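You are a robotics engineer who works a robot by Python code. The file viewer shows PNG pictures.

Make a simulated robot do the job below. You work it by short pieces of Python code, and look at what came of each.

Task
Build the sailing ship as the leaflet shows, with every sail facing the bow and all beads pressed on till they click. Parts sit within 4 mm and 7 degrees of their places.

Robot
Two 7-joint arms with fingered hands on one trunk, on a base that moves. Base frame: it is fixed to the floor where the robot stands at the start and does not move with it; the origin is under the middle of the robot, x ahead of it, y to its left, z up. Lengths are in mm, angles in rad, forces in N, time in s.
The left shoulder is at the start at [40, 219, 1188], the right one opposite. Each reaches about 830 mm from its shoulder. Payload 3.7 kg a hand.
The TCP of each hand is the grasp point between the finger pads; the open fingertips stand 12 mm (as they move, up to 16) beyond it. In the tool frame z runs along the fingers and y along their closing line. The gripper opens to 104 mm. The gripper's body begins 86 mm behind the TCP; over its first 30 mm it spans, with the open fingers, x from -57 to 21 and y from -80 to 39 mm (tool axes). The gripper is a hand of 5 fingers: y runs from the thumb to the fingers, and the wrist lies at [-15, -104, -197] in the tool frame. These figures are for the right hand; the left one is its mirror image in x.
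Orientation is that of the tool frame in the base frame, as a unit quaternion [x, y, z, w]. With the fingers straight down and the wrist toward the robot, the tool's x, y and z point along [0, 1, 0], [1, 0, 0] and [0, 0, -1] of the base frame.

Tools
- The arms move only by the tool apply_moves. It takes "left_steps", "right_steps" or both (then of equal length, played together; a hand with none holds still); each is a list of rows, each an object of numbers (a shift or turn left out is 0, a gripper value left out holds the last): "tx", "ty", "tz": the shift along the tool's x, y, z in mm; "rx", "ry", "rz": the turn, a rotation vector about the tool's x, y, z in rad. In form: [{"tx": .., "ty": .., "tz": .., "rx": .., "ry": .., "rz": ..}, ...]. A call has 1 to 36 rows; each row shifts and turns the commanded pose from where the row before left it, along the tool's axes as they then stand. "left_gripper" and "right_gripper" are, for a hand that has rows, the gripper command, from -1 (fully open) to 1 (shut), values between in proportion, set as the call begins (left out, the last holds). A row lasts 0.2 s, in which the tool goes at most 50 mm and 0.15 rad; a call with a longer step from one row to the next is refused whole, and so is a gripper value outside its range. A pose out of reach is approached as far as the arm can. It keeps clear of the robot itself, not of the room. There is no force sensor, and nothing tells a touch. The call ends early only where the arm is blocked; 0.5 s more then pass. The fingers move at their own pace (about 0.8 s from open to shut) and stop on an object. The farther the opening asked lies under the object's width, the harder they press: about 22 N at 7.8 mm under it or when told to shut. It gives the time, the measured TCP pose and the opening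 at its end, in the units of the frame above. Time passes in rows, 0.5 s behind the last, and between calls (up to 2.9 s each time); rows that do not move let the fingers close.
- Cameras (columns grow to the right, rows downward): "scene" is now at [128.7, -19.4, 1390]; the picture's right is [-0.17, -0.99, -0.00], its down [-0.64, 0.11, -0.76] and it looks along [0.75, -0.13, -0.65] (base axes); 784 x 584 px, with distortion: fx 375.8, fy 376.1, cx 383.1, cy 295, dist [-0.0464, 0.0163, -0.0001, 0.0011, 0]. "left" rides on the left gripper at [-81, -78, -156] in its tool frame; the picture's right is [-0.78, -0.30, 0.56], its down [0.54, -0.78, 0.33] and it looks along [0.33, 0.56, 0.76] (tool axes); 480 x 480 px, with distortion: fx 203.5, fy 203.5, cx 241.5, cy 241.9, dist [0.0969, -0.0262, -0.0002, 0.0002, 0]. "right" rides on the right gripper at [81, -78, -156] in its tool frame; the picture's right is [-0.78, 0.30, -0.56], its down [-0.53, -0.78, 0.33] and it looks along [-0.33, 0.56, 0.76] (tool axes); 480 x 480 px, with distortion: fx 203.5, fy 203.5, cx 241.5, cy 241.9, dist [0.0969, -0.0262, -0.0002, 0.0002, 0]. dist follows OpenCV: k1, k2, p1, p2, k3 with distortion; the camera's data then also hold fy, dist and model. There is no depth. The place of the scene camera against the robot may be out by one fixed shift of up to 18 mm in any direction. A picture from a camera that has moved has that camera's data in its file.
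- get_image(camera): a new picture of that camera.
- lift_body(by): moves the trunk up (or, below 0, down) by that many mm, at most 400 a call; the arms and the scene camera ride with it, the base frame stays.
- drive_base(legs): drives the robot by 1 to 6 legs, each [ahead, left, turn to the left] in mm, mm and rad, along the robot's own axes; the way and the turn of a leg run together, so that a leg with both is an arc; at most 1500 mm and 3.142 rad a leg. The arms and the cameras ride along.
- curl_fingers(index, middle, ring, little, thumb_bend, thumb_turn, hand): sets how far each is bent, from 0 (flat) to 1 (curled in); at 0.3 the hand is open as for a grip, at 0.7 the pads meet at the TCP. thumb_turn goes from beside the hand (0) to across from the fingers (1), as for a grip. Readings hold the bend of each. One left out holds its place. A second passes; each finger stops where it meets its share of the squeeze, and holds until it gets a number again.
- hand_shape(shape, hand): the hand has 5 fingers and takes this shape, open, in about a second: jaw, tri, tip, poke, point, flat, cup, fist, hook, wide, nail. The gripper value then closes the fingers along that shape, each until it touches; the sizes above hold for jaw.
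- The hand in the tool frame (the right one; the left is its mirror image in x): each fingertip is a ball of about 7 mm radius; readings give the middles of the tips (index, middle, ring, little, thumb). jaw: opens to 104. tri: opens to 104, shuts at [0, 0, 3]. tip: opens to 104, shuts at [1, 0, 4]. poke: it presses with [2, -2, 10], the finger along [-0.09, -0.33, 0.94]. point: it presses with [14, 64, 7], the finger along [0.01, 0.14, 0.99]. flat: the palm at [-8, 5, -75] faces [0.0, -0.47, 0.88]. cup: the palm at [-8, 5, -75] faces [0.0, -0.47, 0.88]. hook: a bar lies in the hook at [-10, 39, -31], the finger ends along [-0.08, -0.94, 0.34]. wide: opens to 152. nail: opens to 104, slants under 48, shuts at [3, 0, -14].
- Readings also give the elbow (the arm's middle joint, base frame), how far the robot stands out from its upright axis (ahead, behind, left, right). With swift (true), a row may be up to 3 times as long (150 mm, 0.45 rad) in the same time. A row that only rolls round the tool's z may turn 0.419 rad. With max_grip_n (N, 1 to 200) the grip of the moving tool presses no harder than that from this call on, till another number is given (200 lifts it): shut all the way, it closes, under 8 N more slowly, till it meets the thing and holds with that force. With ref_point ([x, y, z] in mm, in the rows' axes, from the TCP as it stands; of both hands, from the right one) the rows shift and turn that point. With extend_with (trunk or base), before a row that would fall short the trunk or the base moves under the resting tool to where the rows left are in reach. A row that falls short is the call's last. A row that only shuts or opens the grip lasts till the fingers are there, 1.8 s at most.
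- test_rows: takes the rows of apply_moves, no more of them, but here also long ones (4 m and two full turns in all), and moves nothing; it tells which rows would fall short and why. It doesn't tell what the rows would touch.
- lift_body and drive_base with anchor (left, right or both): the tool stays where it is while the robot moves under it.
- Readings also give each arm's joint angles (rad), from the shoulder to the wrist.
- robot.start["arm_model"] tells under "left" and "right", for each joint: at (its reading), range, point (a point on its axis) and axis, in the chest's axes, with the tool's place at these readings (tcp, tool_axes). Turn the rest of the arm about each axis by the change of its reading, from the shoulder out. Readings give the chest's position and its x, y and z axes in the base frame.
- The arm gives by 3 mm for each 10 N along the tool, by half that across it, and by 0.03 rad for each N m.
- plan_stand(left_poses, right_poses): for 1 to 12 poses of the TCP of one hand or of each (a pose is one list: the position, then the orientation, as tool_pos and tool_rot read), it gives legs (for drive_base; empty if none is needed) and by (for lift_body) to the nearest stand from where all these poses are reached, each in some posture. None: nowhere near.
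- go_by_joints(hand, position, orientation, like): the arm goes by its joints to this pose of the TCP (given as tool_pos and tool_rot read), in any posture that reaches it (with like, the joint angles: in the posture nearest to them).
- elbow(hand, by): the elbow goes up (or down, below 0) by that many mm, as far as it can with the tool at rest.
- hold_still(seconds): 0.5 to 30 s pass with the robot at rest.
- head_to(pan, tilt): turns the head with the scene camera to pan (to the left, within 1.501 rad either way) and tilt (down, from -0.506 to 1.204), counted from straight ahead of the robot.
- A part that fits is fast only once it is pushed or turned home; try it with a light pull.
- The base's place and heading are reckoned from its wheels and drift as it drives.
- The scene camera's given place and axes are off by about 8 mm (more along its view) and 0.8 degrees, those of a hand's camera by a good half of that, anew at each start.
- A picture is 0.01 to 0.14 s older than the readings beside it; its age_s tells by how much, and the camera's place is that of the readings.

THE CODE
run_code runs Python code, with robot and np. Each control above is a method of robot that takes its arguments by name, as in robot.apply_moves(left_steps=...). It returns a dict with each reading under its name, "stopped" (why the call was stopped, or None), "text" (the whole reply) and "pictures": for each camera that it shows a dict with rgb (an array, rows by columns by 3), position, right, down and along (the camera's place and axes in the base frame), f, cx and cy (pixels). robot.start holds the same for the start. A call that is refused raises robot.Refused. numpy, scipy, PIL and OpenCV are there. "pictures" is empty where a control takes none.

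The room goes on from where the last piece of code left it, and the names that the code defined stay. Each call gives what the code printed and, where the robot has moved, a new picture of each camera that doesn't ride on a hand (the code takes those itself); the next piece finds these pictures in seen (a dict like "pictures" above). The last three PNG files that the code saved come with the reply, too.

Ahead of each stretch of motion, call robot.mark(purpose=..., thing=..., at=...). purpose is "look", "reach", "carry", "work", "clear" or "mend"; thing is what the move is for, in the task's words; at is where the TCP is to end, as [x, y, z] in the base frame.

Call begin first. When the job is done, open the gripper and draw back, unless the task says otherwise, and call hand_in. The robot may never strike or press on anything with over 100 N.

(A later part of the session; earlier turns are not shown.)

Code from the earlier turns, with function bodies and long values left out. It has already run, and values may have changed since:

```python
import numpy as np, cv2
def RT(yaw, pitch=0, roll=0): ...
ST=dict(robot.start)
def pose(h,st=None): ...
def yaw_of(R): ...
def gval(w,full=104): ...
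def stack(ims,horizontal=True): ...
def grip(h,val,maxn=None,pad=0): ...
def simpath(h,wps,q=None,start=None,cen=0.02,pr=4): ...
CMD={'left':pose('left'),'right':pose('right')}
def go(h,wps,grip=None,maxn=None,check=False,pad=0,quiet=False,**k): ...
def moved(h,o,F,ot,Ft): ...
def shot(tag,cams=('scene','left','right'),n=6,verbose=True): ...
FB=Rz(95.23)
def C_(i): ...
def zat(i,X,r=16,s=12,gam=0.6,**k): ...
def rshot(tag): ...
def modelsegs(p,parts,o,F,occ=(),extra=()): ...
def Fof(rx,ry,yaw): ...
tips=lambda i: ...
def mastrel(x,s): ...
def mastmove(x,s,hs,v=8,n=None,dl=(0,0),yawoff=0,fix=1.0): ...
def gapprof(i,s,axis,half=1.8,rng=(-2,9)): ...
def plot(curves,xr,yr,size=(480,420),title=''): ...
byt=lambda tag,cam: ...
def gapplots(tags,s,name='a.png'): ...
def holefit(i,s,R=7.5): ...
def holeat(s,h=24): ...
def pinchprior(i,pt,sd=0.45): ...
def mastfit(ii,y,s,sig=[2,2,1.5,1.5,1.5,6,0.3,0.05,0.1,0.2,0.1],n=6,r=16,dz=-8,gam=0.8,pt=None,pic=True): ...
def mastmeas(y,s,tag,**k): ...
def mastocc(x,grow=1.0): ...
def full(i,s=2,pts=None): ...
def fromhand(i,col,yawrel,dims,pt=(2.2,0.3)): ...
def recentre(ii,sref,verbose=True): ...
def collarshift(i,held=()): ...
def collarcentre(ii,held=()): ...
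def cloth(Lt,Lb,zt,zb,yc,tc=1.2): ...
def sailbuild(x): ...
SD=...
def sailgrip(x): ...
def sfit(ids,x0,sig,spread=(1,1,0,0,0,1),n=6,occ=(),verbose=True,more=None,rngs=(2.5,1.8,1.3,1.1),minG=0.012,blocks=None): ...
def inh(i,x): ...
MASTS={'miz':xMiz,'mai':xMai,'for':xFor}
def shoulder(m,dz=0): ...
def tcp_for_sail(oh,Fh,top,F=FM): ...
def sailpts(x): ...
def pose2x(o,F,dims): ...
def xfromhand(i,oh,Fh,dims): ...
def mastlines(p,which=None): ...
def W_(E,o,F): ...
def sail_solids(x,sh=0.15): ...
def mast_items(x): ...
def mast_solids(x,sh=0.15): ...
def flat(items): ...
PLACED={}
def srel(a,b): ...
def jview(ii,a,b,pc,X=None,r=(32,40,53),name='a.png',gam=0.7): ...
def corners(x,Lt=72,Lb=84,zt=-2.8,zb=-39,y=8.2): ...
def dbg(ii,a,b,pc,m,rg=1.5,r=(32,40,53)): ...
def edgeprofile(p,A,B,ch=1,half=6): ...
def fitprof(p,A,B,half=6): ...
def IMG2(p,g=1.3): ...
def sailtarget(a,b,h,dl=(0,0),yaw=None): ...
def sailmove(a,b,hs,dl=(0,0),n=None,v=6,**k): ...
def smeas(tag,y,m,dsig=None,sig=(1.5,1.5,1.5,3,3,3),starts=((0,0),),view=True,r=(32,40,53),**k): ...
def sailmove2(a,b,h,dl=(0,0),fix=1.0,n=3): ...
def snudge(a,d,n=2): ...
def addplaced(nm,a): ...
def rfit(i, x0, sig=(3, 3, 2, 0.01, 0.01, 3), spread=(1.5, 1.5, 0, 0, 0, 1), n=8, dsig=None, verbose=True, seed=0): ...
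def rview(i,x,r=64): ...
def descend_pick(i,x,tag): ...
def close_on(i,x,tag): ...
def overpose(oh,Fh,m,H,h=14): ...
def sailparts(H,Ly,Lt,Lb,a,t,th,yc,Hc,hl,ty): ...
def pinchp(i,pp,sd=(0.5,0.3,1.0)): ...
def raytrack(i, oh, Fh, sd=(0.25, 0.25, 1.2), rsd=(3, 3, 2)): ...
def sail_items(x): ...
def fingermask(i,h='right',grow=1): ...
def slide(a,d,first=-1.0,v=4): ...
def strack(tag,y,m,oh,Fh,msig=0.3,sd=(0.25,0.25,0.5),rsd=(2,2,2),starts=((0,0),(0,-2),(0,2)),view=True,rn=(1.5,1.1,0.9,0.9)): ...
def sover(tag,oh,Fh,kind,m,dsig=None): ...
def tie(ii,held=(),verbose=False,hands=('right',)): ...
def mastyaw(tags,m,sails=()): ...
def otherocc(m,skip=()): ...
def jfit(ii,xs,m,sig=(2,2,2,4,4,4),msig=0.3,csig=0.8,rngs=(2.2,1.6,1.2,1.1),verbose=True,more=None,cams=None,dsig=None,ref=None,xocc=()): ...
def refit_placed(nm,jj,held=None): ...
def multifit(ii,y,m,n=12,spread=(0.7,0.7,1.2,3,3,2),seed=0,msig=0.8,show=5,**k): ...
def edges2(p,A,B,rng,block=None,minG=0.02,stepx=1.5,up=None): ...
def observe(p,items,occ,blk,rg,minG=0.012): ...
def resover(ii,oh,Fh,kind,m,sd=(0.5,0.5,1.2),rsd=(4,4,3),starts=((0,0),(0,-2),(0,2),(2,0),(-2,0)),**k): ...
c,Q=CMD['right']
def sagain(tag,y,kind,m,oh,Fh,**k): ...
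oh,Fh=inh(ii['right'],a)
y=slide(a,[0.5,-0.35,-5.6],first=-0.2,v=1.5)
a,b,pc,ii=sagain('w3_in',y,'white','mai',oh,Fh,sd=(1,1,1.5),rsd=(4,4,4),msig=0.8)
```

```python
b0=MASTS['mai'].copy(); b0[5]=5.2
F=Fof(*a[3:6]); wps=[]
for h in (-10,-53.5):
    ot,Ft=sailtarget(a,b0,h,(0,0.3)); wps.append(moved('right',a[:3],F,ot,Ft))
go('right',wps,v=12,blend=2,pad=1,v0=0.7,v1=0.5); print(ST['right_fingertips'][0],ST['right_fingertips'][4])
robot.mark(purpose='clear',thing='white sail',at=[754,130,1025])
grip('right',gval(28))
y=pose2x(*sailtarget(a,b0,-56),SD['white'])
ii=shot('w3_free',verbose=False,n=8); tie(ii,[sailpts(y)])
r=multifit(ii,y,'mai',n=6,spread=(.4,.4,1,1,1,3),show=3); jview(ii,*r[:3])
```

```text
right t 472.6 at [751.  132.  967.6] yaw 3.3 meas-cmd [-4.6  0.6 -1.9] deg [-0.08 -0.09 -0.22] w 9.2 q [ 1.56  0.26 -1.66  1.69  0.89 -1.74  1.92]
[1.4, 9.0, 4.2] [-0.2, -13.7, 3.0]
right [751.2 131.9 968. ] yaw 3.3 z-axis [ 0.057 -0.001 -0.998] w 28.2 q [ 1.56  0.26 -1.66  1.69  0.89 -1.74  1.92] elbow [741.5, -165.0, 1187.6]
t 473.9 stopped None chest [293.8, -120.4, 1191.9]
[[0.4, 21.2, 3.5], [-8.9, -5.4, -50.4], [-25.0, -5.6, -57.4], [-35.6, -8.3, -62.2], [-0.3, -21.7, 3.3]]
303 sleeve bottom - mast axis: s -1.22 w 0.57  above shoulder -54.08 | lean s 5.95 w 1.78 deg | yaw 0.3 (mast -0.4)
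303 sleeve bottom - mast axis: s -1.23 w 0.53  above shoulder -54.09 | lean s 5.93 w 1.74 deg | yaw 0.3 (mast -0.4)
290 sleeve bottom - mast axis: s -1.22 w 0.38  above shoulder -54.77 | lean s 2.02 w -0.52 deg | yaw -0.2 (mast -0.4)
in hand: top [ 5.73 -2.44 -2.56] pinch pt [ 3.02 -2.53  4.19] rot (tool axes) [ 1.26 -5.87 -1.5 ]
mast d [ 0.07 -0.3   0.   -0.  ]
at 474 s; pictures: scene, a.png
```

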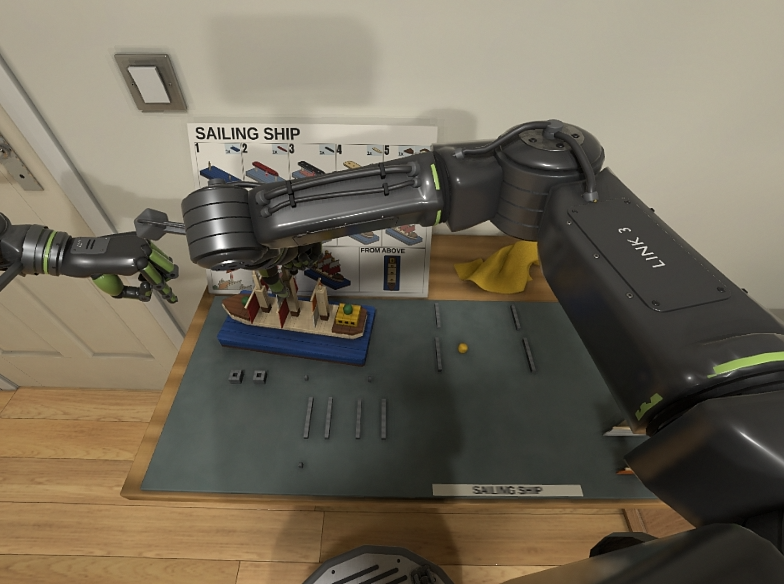

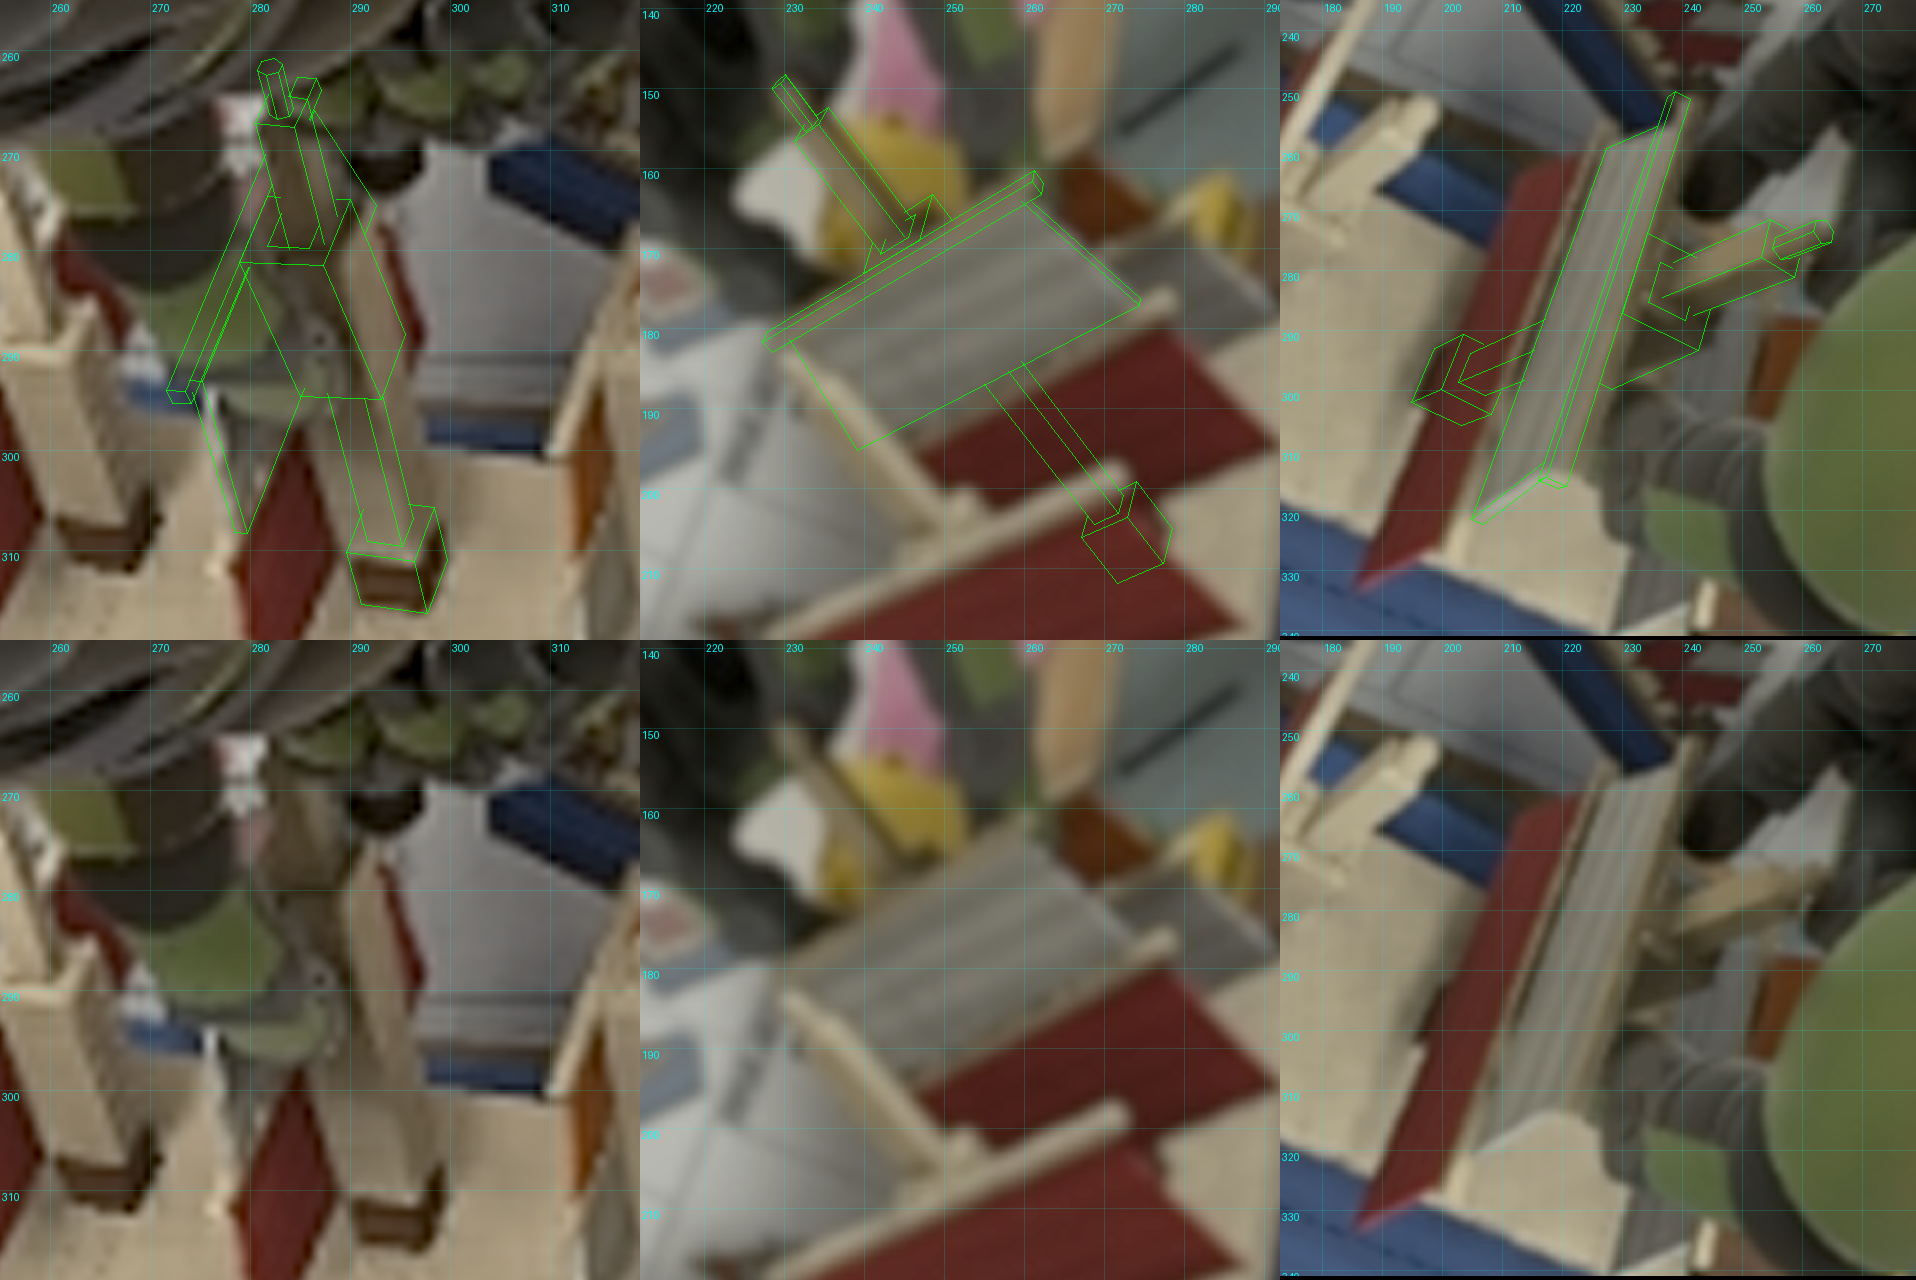

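```python
addplaced('white_mai',y)
xw2=np.r_[692.3,-393.5,867.2,0,0,102.5,SD['white']]
pg,Rg=sailgrip(xw2); pg=pg+[2.0,0.8,1.0]; print(pg)
c,Q=CMD['right']
robot.mark(purpose='reach',thing='white sail',at=pg.tolist())
wps=[(c+[0,0,62],Q),(np.array([780,-70,1020.]),RT(30)),(np.array([775,-230,975.]),RT(65)),(pg+[22,40,55],RT(97)),(pg+[0,0,28],Rg)]
q=simpath('right',wps,pr=4)
```

```text
[ 697.57658205 -390.84689178  865.1       ]
[751. 132. 968.] 3 [ 1.57  0.25 -1.67  1.67  0.9  -1.72  1.92] err 0.0 elbow [ 738. -163. 1190.]
[ 756.  125. 1022.] 4 [ 1.69  0.29 -1.65  1.69  1.02 -1.74  1.87] err 0.0 elbow [ 740. -174. 1229.]
[ 762.   75. 1028.] 11 [ 1.75  0.48 -1.68  1.9   1.04 -1.65  1.79] err 0.0 elbow [ 754. -236. 1242.]
[ 770.   15. 1025.] 19 [ 1.78  0.73 -1.71  2.1   1.03 -1.53  1.65] err 0.0 elbow [ 756. -313. 1241.]
[ 777.  -44. 1021.] 27 [ 1.79  0.99 -1.73  2.23  1.04 -1.39  1.42] err 0.0 elbow [ 739. -393. 1232.]
[ 779. -100. 1012.] 37 [ 1.79  1.25 -1.75  2.31  1.07 -1.21  1.11] err 0.0 elbow [ 702. -467. 1215.]
[ 777. -152.  997.] 48 [ 1.76  1.5  -1.77  2.33  1.19 -1.03  0.68] err 0.0 elbow [ 650. -525. 1198.]
[ 776. -205.  982.] 59 [ 1.74  1.71 -1.78  2.28  1.44 -0.91  0.14] err 0.0 elbow [ 597. -561. 1186.]
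[ 765. -252.  965.] 71 [ 1.71  1.85 -1.8   2.21  1.71 -0.91 -0.38] err 0.0 elbow [ 556. -580. 1179.]
[ 745. -296.  945.] 82 [ 1.71  1.96 -1.85  2.14  1.91 -0.99 -0.83] err 0.0 elbow [ 523. -590. 1174.]
[ 725. -339.  925.] 94 [ 1.7   2.03 -1.9   2.06  2.03 -1.12 -1.2 ] err 0.0 elbow [ 501. -595. 1171.]
[ 701. -384.  898.] 102 [ 1.68  2.1  -1.96  1.98  2.07 -1.2  -1.5 ] err 0.0 elbow [ 478. -598. 1170.]
[ 698. -391.  893.] 102 [ 1.67  2.11 -1.97  1.97  2.07 -1.21 -1.54] err 0.0 elbow [ 474. -599. 1171.]
at 474 s; pictures: none, as the robot has not moved
```

```python
go('right',wps,check=True,pad=1)
i=rshot('w2_hover')
x=rfit(i,xw2,sig=(5,5,2,.01,.01,3),spread=(2.5,2.5,0,0,0,1),n=12); inh(i,x); rview(i,x)
jj=shot('ship_a',cams=('scene','left'),verbose=False,n=8); tie(jj,hands=())
for nm in ('white_mai','orange_miz','red_for'):
    r=refit_placed(nm,jj)
def shipview(jj,name='b.png'):
    ims=[]
    for (c_,j),rr in zip(jj.items(),(64,64,80)):
        p=C_(j); L=[]
        for k,x_ in PLACED.items():
            P,E,o,F=sailbuild(x_); L+=[list(q) for q in modelsegs(p,P,o,F,[s_ for k2,x2 in PLACED.items() if k2!=k for s_ in sail_solids(x2)])]
        X=holeat(90)+[0,0,50]; ims.append(stack([zat(j,X,r=rr,s=448//rr,gam=0.7,lines=L),zat(j,X,r=rr,s=448//rr,gam=0.7)],horizontal=False))
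    stack(ims).save(name)
shipview(jj)
```

```text
right t 478.8 at [ 694.6 -390.9  890.5] yaw 102.4 meas-cmd [-3.  -0.1 -2.6] deg [ 0.15 -0.33 -0.1 ] w 28.2 q [ 1.58  2.12 -1.91  2.    2.11 -1.17 -1.56]
[87, 87, 87, 87, 87, 43, 37, 37, 36, 36, 36, 33] [693.03, -393.6, 866.8, 0.0, -0.0, 102.82] 
in hand: top [ 3.6  -2.72 24.33] pinch pt [ 1.64 -2.73 31.34] rot (tool axes) [ 0.21  0.38 -0.4 ]
n [179, 165] med [0.19, 0.35] score 174 mast d [-0.01  0.   -0.01] cam d [ 0.43 -0.62 -0.72 -1.68] sd [0.2  0.18 0.25 0.5  0.46 0.44]
sleeve bottom - mast axis: s -0.01 w 0.20  above shoulder -53.01 | lean s -0.41 w -0.21 deg | yaw -0.3 (mast -0.4)
[-0.05 -0.2   2.98  0.38  0.25 -0.3 ]
n [134, 36] med [0.2, 0.37] score 91 mast d [-0.   -0.   -0.04] cam d [ 0.02 -0.27 -0.14 -0.27] sd [0.22 0.19 0.42 0.66 0.74 0.75]
sleeve bottom - mast axis: s -0.06 w 0.02  above shoulder -23.73 | lean s 0.40 w -0.16 deg | yaw 0.2 (mast -0.7)
[ 0.1  -0.23  0.43  1.05 -0.1   0.87]
n [147, 144] med [0.29, 0.21] score 161 mast d [-0.   -0.01  0.05] cam d [ 0.54 -0.12  0.39 -1.15] sd [0.18 0.19 0.39 0.36 0.29 0.33]
sleeve bottom - mast axis: s -0.08 w -0.11  above shoulder -70.13 | lean s 0.28 w 0.03 deg | yaw 0.0 (mast -0.4)
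[-0.37 -0.08 -0.16  0.34 -0.39 -0.12]
at 479 s; pictures: scene, a.png, b.png
```

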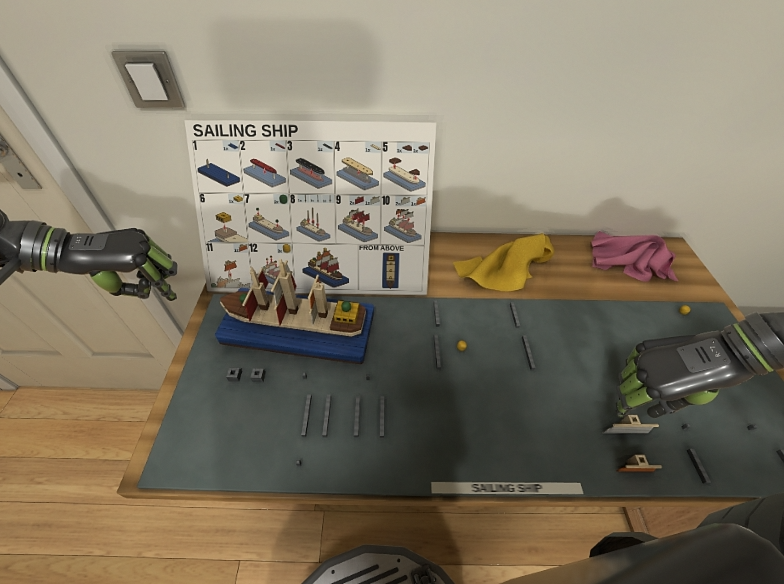

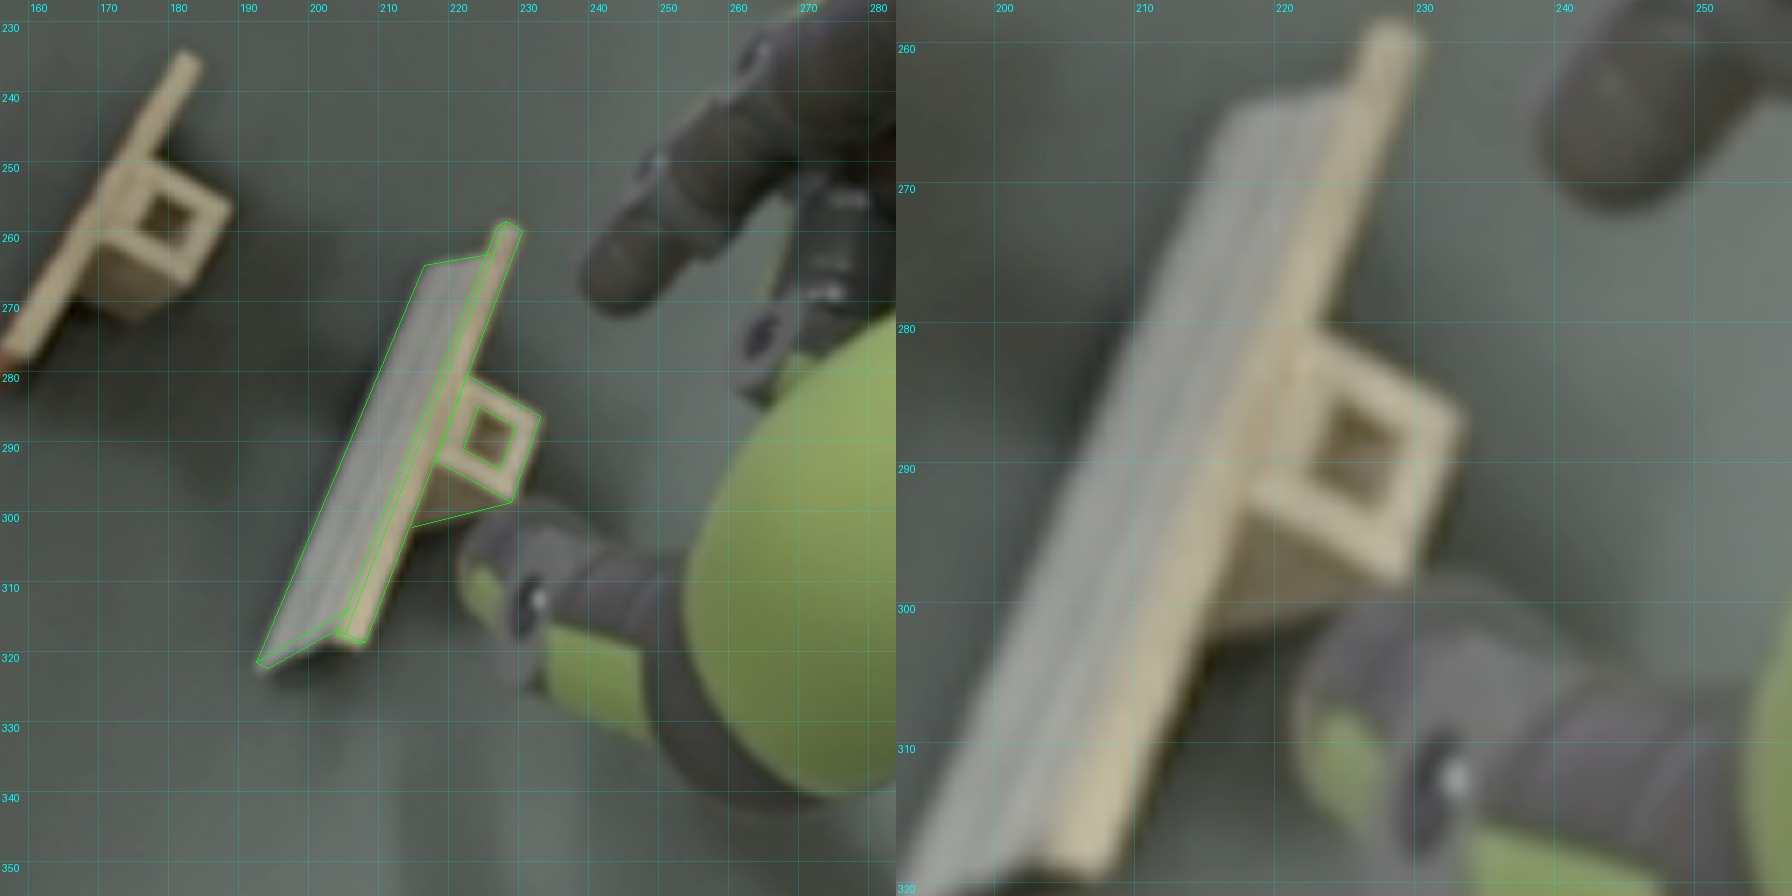

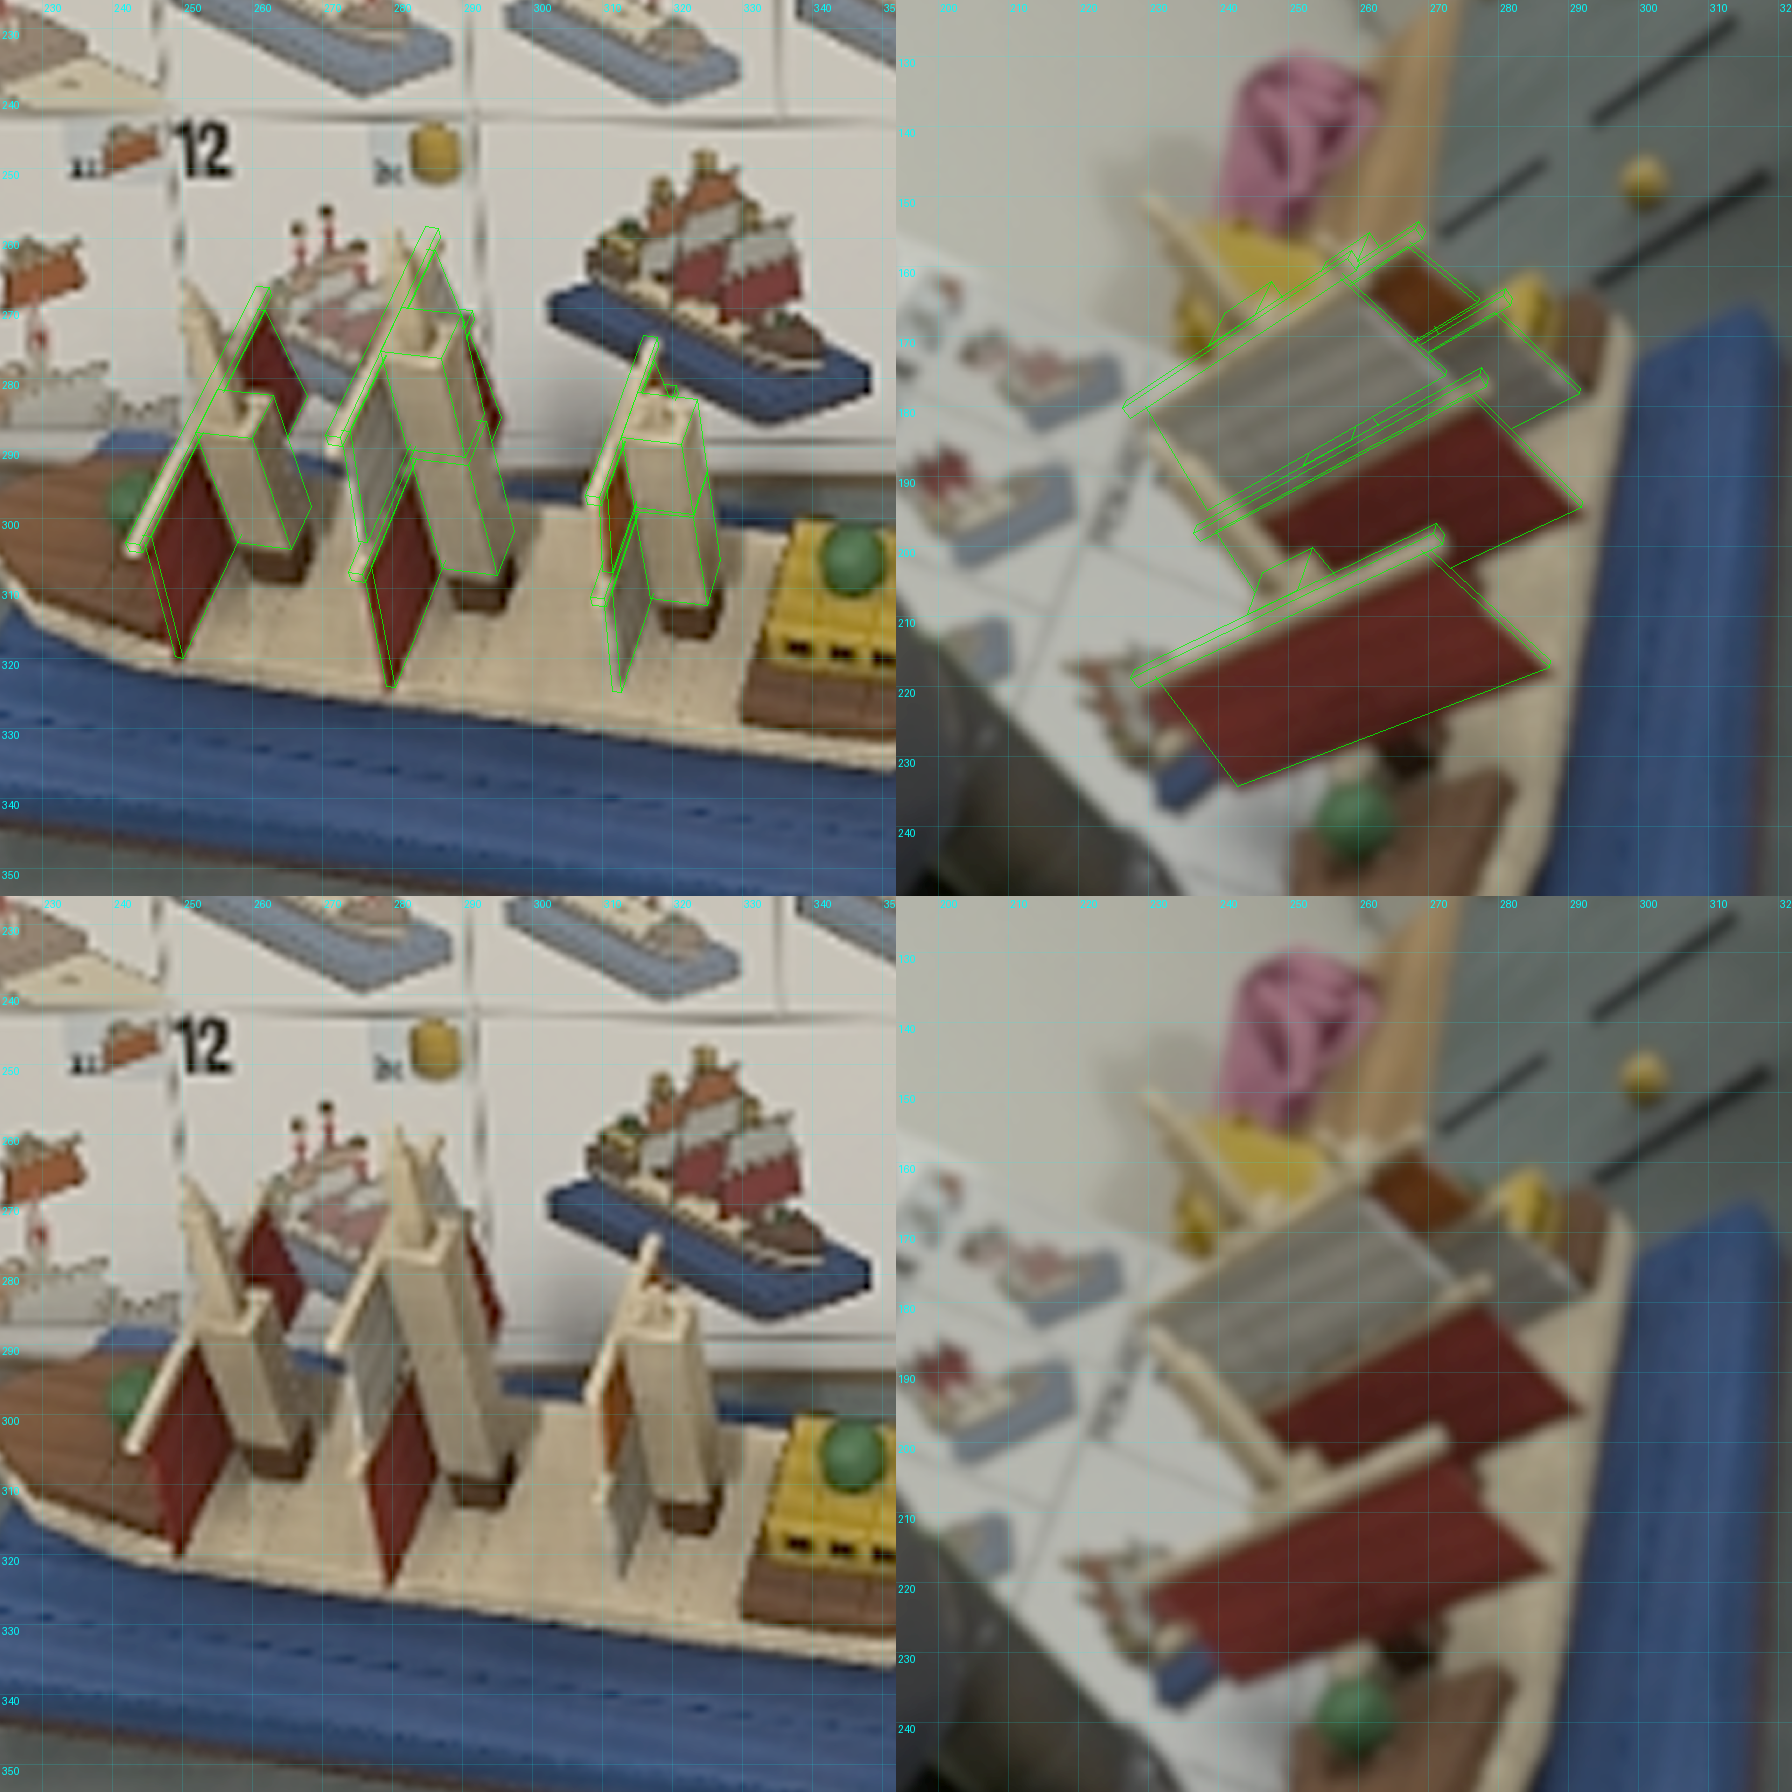

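```python
z_=PLACED['white_mai'].copy(); z_[2]=PLACED['red_mai'][2]+30.8; addplaced('white_mai',z_)
i,x,e=descend_pick(i,x,'w2_down'); print('err',e)
if abs(e[0])<1.3 and abs(e[1])<1.4 and abs(e[2])<2.5: i,x,oh,Fh=close_on(i,x,'w2_grip')
else: rview(i,x)
```

```text
in hand: top [ 3.6  -2.72 24.33] pinch pt [ 1.64 -2.73 31.34] rot (tool axes) [ 0.21  0.38 -0.4 ]
right t 479.7 at [ 694.9 -392.9  862.9] yaw 102.4 meas-cmd [-3.  -0.4 -2.8] deg [ 0.15 -0.33 -0.1 ] w 28.2 q [ 1.58  2.09 -2.01  1.96  2.1  -1.1  -1.61]
[90, 90, 90, 90, 90, 30] [693.44, -392.88, 867.36, 0.1, -0.25, 102.84] 
in hand: top [ 3.01 -1.18 -3.11] pinch pt [ 1.02 -1.2   3.89] rot (tool axes) [ 0.24  0.06 -0.43]
err [-0.57956353 -0.09675655 -0.0111492 ]
right [ 695.  -393.   863.3] yaw 102.4 z-axis [ 0.006  0.003 -1.   ] w 5.2 q [ 1.58  2.09 -2.01  1.96  2.11 -1.1  -1.61] elbow [480.8, -598.8, 1175.1]
t 481.4 stopped None chest [292.6, -122.4, 1186.6]
[[1.1, 9.0, 4.7], [-7.7, -3.3, -54.0], [-24.8, -6.8, -61.7], [-36.0, -8.2, -66.0], [-0.5, -15.0, 2.9]]
[88, 88, 87, 87, 75, 50] [693.64, -393.64, 867.47, 0.16, -1.04, 104.05] 
in hand: top [ 3.1  -1.85 -2.9 ] pinch pt [ 1.02 -1.84  4.07] rot (tool axes) [ 0.38 -0.73 -1.67]
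at 481 s; pictures: scene, a.png
```

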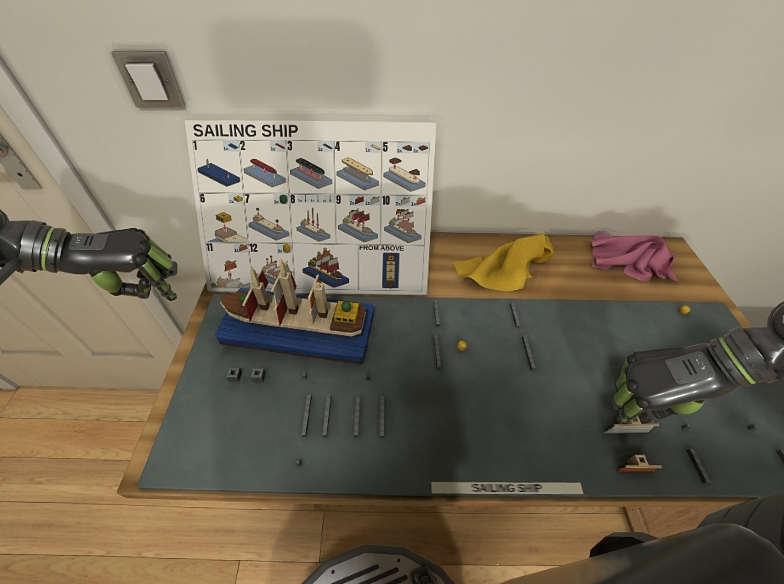

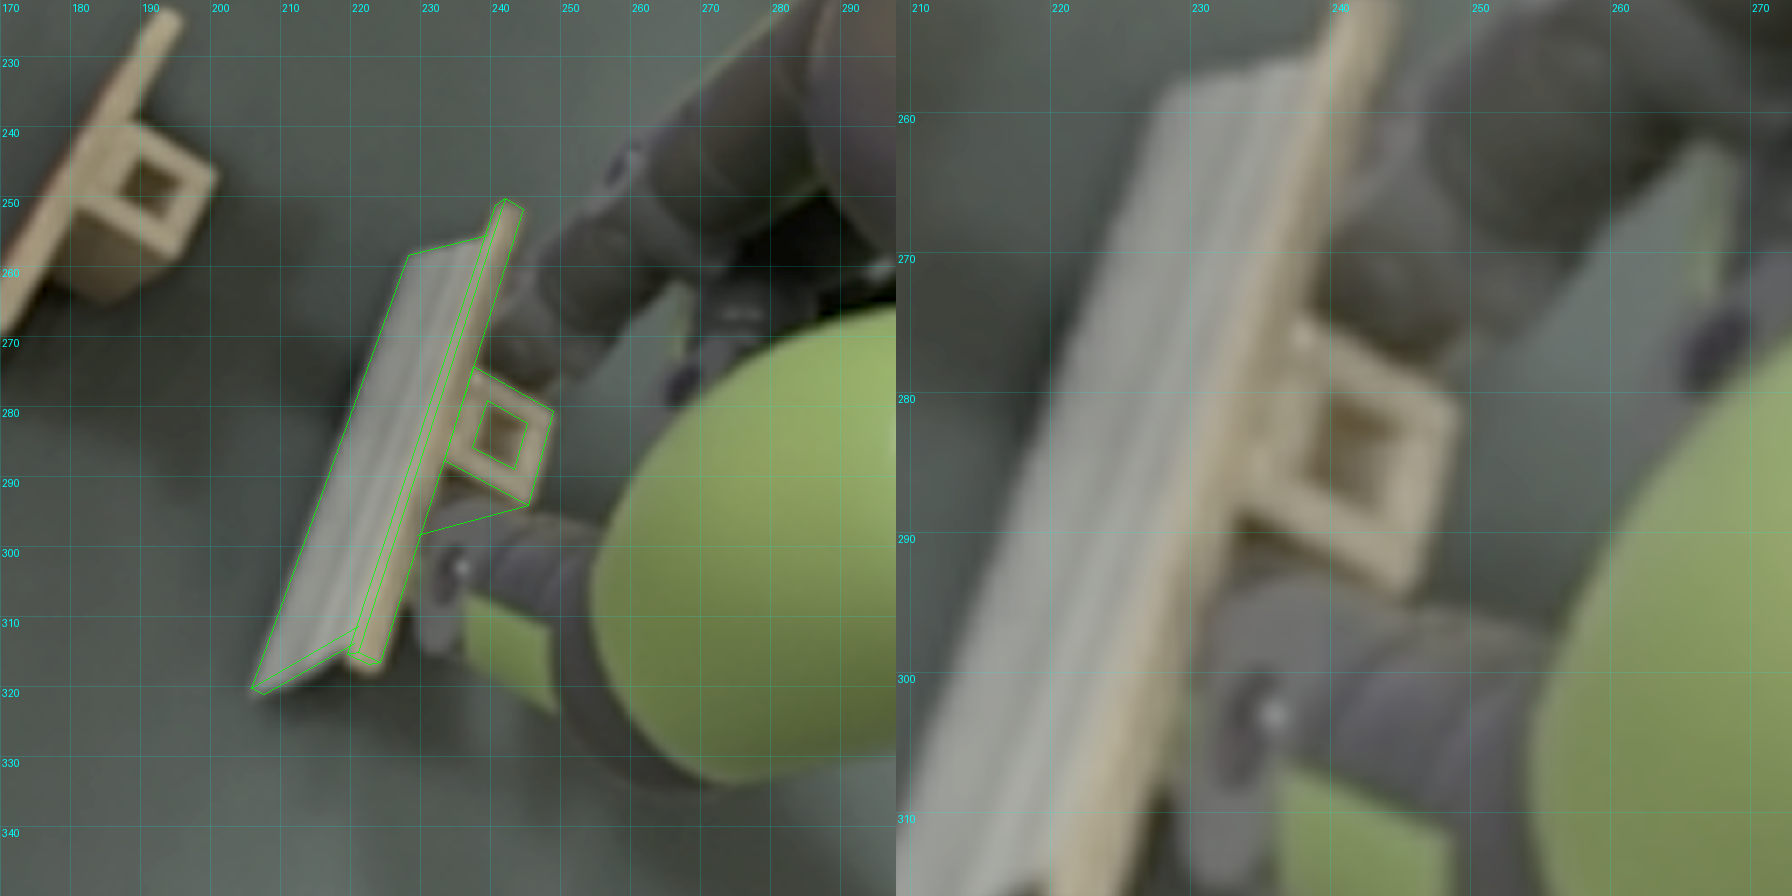

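```python
OFFC=np.array([-2.8,-3.0,-2.5])
pt,Rt=overpose(oh,Fh,'for',30.6,h=15); print(pt,yaw_of(Rt))
c,Q=CMD['right']
robot.mark(purpose='carry',thing='white sail',at=[750,179,978])
wps=[(c+[0,0,45],Q),(np.array([740,-320,960.]),RT(84)),(np.array([785,-200,1020.]),RT(50)),(np.array([772,30,1052.]),RT(12)),(pt+[1,-12,36],Rt),(pt,Rt)]
go('right',wps,check=True,pad=1); print(ST['right_fingertips'])
y=pose2x(pt+OFFC+Rt@oh,Rt@Fh,SD['white'])
ii=shot('w2_over',verbose=False,n=8); tie(ii,[sailpts(y)])
r=refit_placed('red_for',ii,y)
a,b,pc=resover(ii,oh,Fh,'white','for')
```

```text
[ 752.72726146  181.87101347 1014.4821313 ] 3.127279470310997
right t 486.7 at [ 749.8  181.4 1013.9] yaw 3.4 meas-cmd [-2.9 -0.5 -0.6] deg [ 0.15 -0.21  0.27] w 5.3 q [ 1.6   0.13 -1.54  1.46  0.95 -1.76  1.78]
[[0.8, 8.6, 4.4], [-8.0, -1.7, -55.4], [-24.1, -5.4, -63.7], [-36.9, -6.2, -69.6], [-0.5, -15.0, 2.9]]
n [144, 152, 213] med [0.25, 0.17, 0.28] score 248 mast d [ 0.   -0.01 -0.  ] cam d [ 0.47 -0.21  0.29 -0.09 -0.56  0.03] sd [0.17 0.16 0.38 0.25 0.27 0.2 ]
sleeve bottom - mast axis: s -0.08 w -0.12  above shoulder -70.10 | lean s 0.11 w 0.00 deg | yaw 0.1 (mast -0.4)
[ 0.03 -0.11 -0.02  0.17  0.04  0.07]
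n [202, 246, 383] med [0.25, 0.18, 0.25] score 406 mast d [ 0.12 -0.04  0.01] cam d [ 0.72 -0.23  0.26 -0.25 -0.6   0.1 ] sd [0.22 0.18 0.16 0.34 0.32 0.21]
406 sleeve bottom - mast axis: s 0.52 w 0.77  above shoulder 17.38 | lean s 0.34 w -2.56 deg | yaw 0.4 (mast -0.4)
400 sleeve bottom - mast axis: s 0.50 w 0.66  above shoulder 17.29 | lean s 0.33 w -2.53 deg | yaw 0.3 (mast -0.4)
406 sleeve bottom - mast axis: s 0.51 w 0.76  above shoulder 17.38 | lean s 0.34 w -2.60 deg | yaw 0.4 (mast -0.4)
406 sleeve bottom - mast axis: s 0.52 w 0.77  above shoulder 17.38 | lean s 0.32 w -2.56 deg | yaw 0.4 (mast -0.4)
406 sleeve bottom - mast axis: s 0.51 w 0.75  above shoulder 17.38 | lean s 0.37 w -2.58 deg | yaw 0.4 (mast -0.4)
in hand: top [ 4.31 -2.78 -3.87] pinch pt [ 2.17 -3.13  3.08] rot (tool axes) [ 3.3  -1.1  -1.63]
at 487 s; pictures: scene, a.png
```

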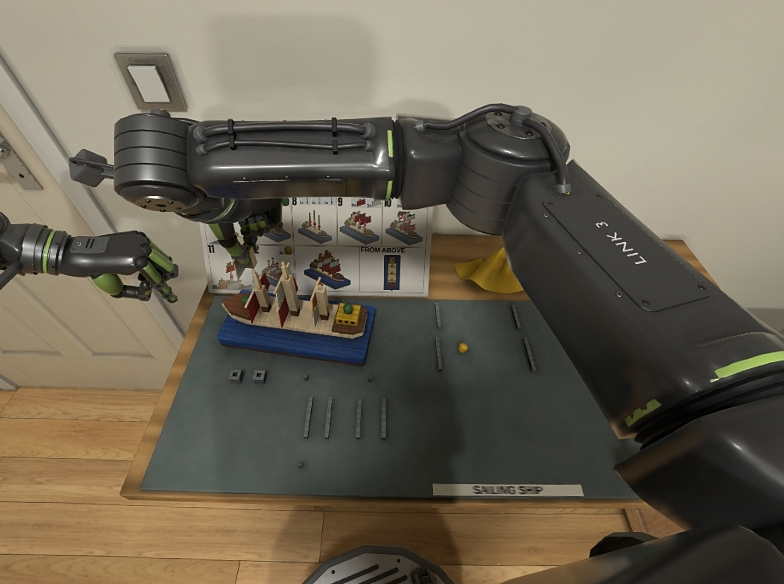

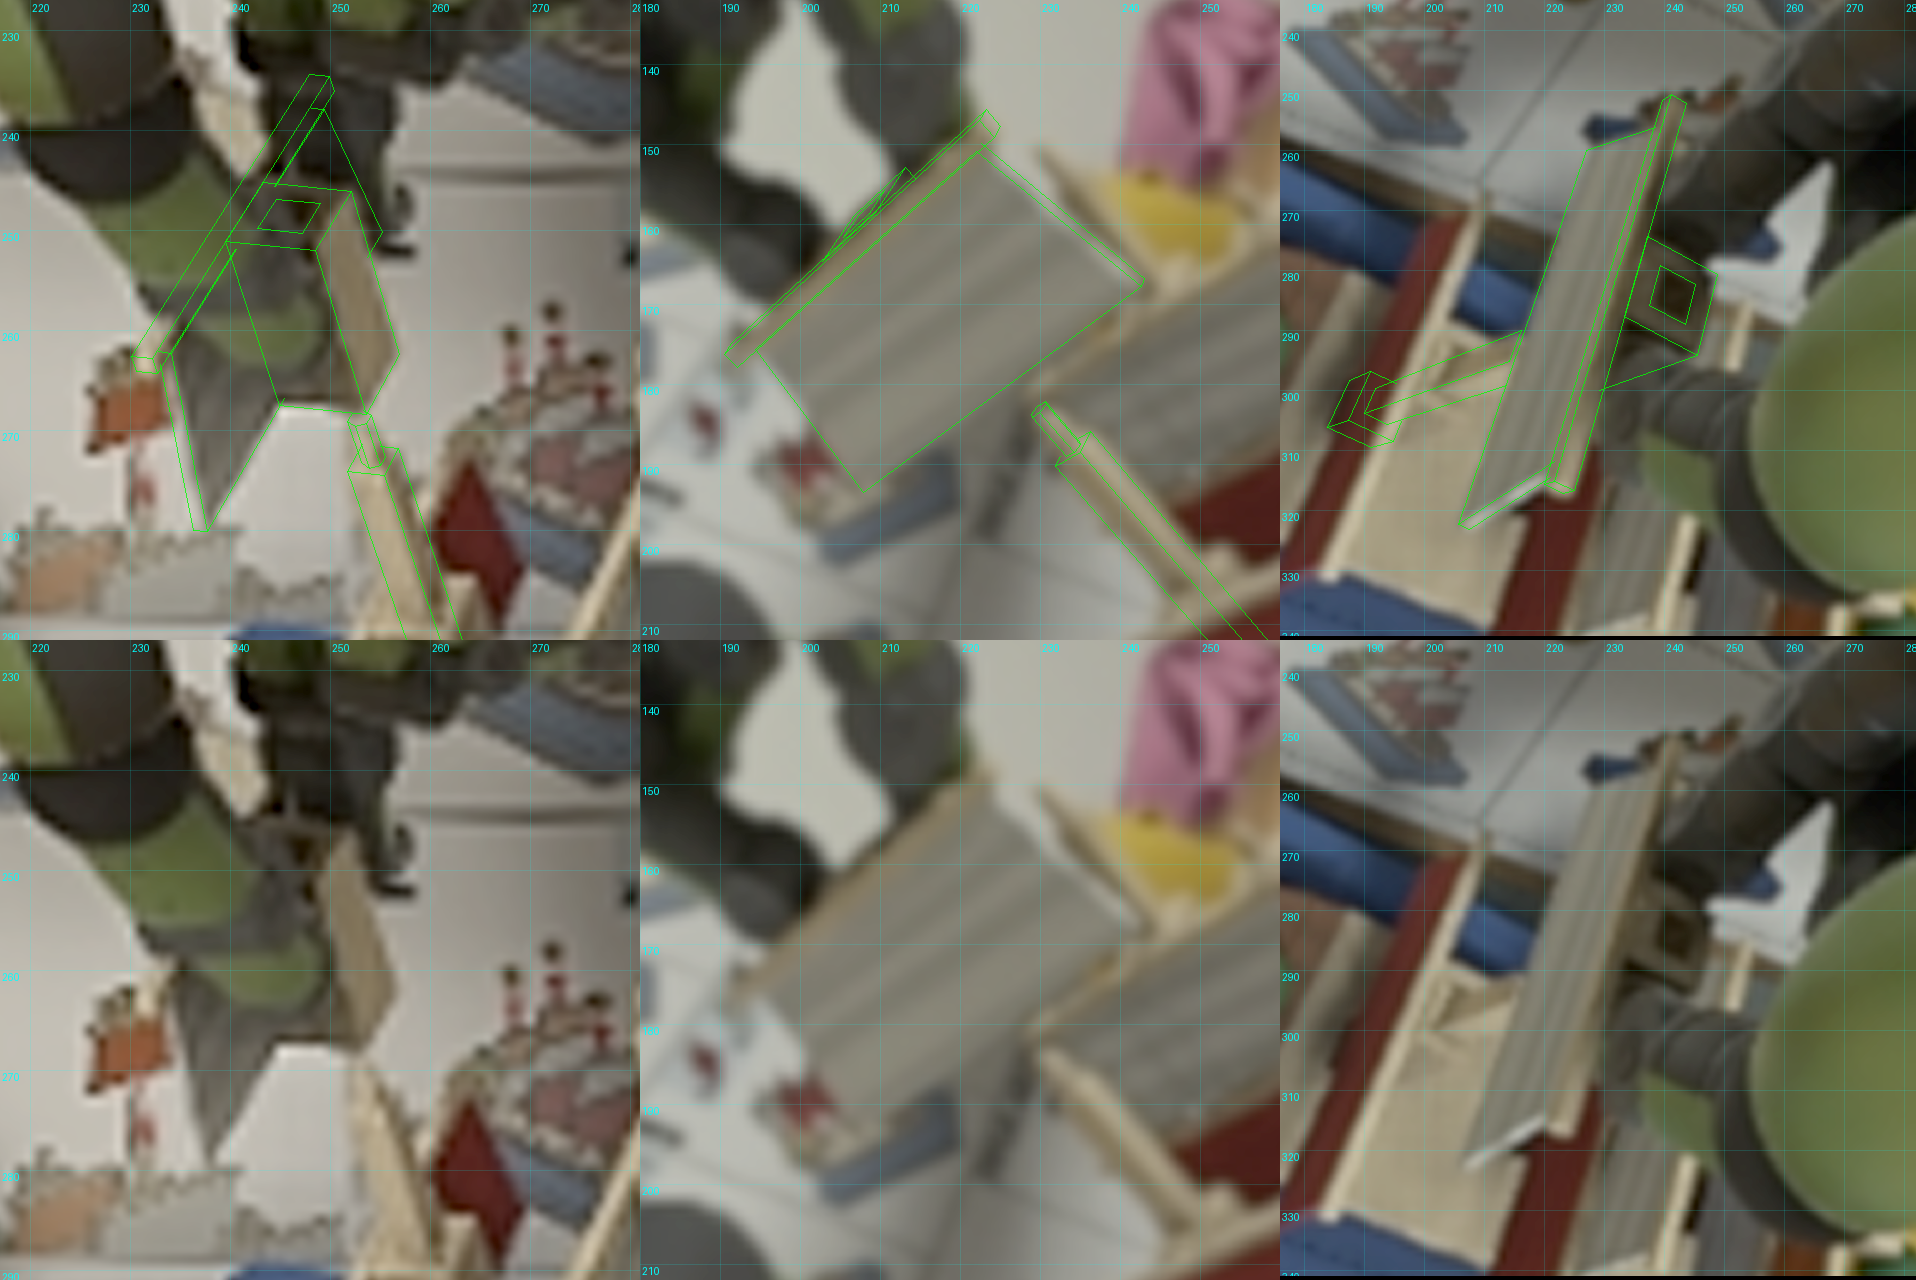

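```python
import inspect
print(a,b,pose('right') if callable(pose) else None)
```

```text
[ 7.48576233e+02  1.82613559e+02  1.01727430e+03 -8.25000544e-01
  2.79301248e+00  5.63450173e+00  3.06000000e+01  6.30000000e+01
  5.45000000e+01  6.66000000e+01  1.32500000e+01  3.05000000e+00
  2.75000000e+00  7.45000000e+00  3.07000000e+01  6.60000000e+00
  8.15000000e+00] [ 7.47474966e+02  1.81293682e+02  8.83747066e+02 -2.45143956e-01
  2.29240760e-01  4.80000000e+00  8.55872950e+01  5.78785121e+00
  1.12419481e+01  1.36563602e+01  2.14814893e+01] (array([ 749.8,  181.4, 1013.9]), array([[-0.05942548,  0.9981882 ,  0.00942973],
       [ 0.99811625,  0.05927158,  0.01583747],
       [ 0.01524986,  0.01035312, -0.99983011]]))
at 487 s; pictures: none, as the robot has not moved
```

```python
MASTS['for']=b.copy(); oh,Fh=inh(ii['right'],a)
y=slide(a,[-0.3,-0.4,-15.3])
a,b,pc,ii=sagain('w2_pin',y,'white','for',oh,Fh)
```

```text
in hand: top [ 4.31 -2.78 -3.87] pinch pt [ 2.17 -3.13  3.08] rot (tool axes) [ 3.3  -1.1  -1.63]
right t 488.0 at [749.7 181.9 998.5] yaw 3.4 meas-cmd [-3.5  0.3 -0.7] deg [ 0.15 -0.21  0.27] w 5.3 q [ 1.57  0.13 -1.55  1.46  0.92 -1.74  1.8 ]
[0.8, 8.6, 4.4] [-0.5, -15.0, 2.9]
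n [196, 248, 363] med [0.23, 0.22, 0.27] score 386 mast d [ 0.01  0.03 -0.  ] cam d [ 0.5  -0.26  0.2  -0.23 -0.73  0.11] sd [0.21 0.18 0.17 0.33 0.36 0.24]
386 sleeve bottom - mast axis: s 0.40 w 1.09  above shoulder 1.10 | lean s 0.66 w -2.81 deg | yaw 0.3 (mast -0.4)
386 sleeve bottom - mast axis: s 0.41 w 1.08  above shoulder 1.10 | lean s 0.66 w -2.79 deg | yaw 0.3 (mast -0.4)
386 sleeve bottom - mast axis: s 0.40 w 1.09  above shoulder 1.10 | lean s 0.66 w -2.83 deg | yaw 0.3 (mast -0.4)
in hand: top [ 4.48 -2.99 -3.96] pinch pt [ 2.31 -3.35  2.98] rot (tool axes) [ 3.47 -1.39 -1.52]
at 488 s; pictures: scene, a.png
```

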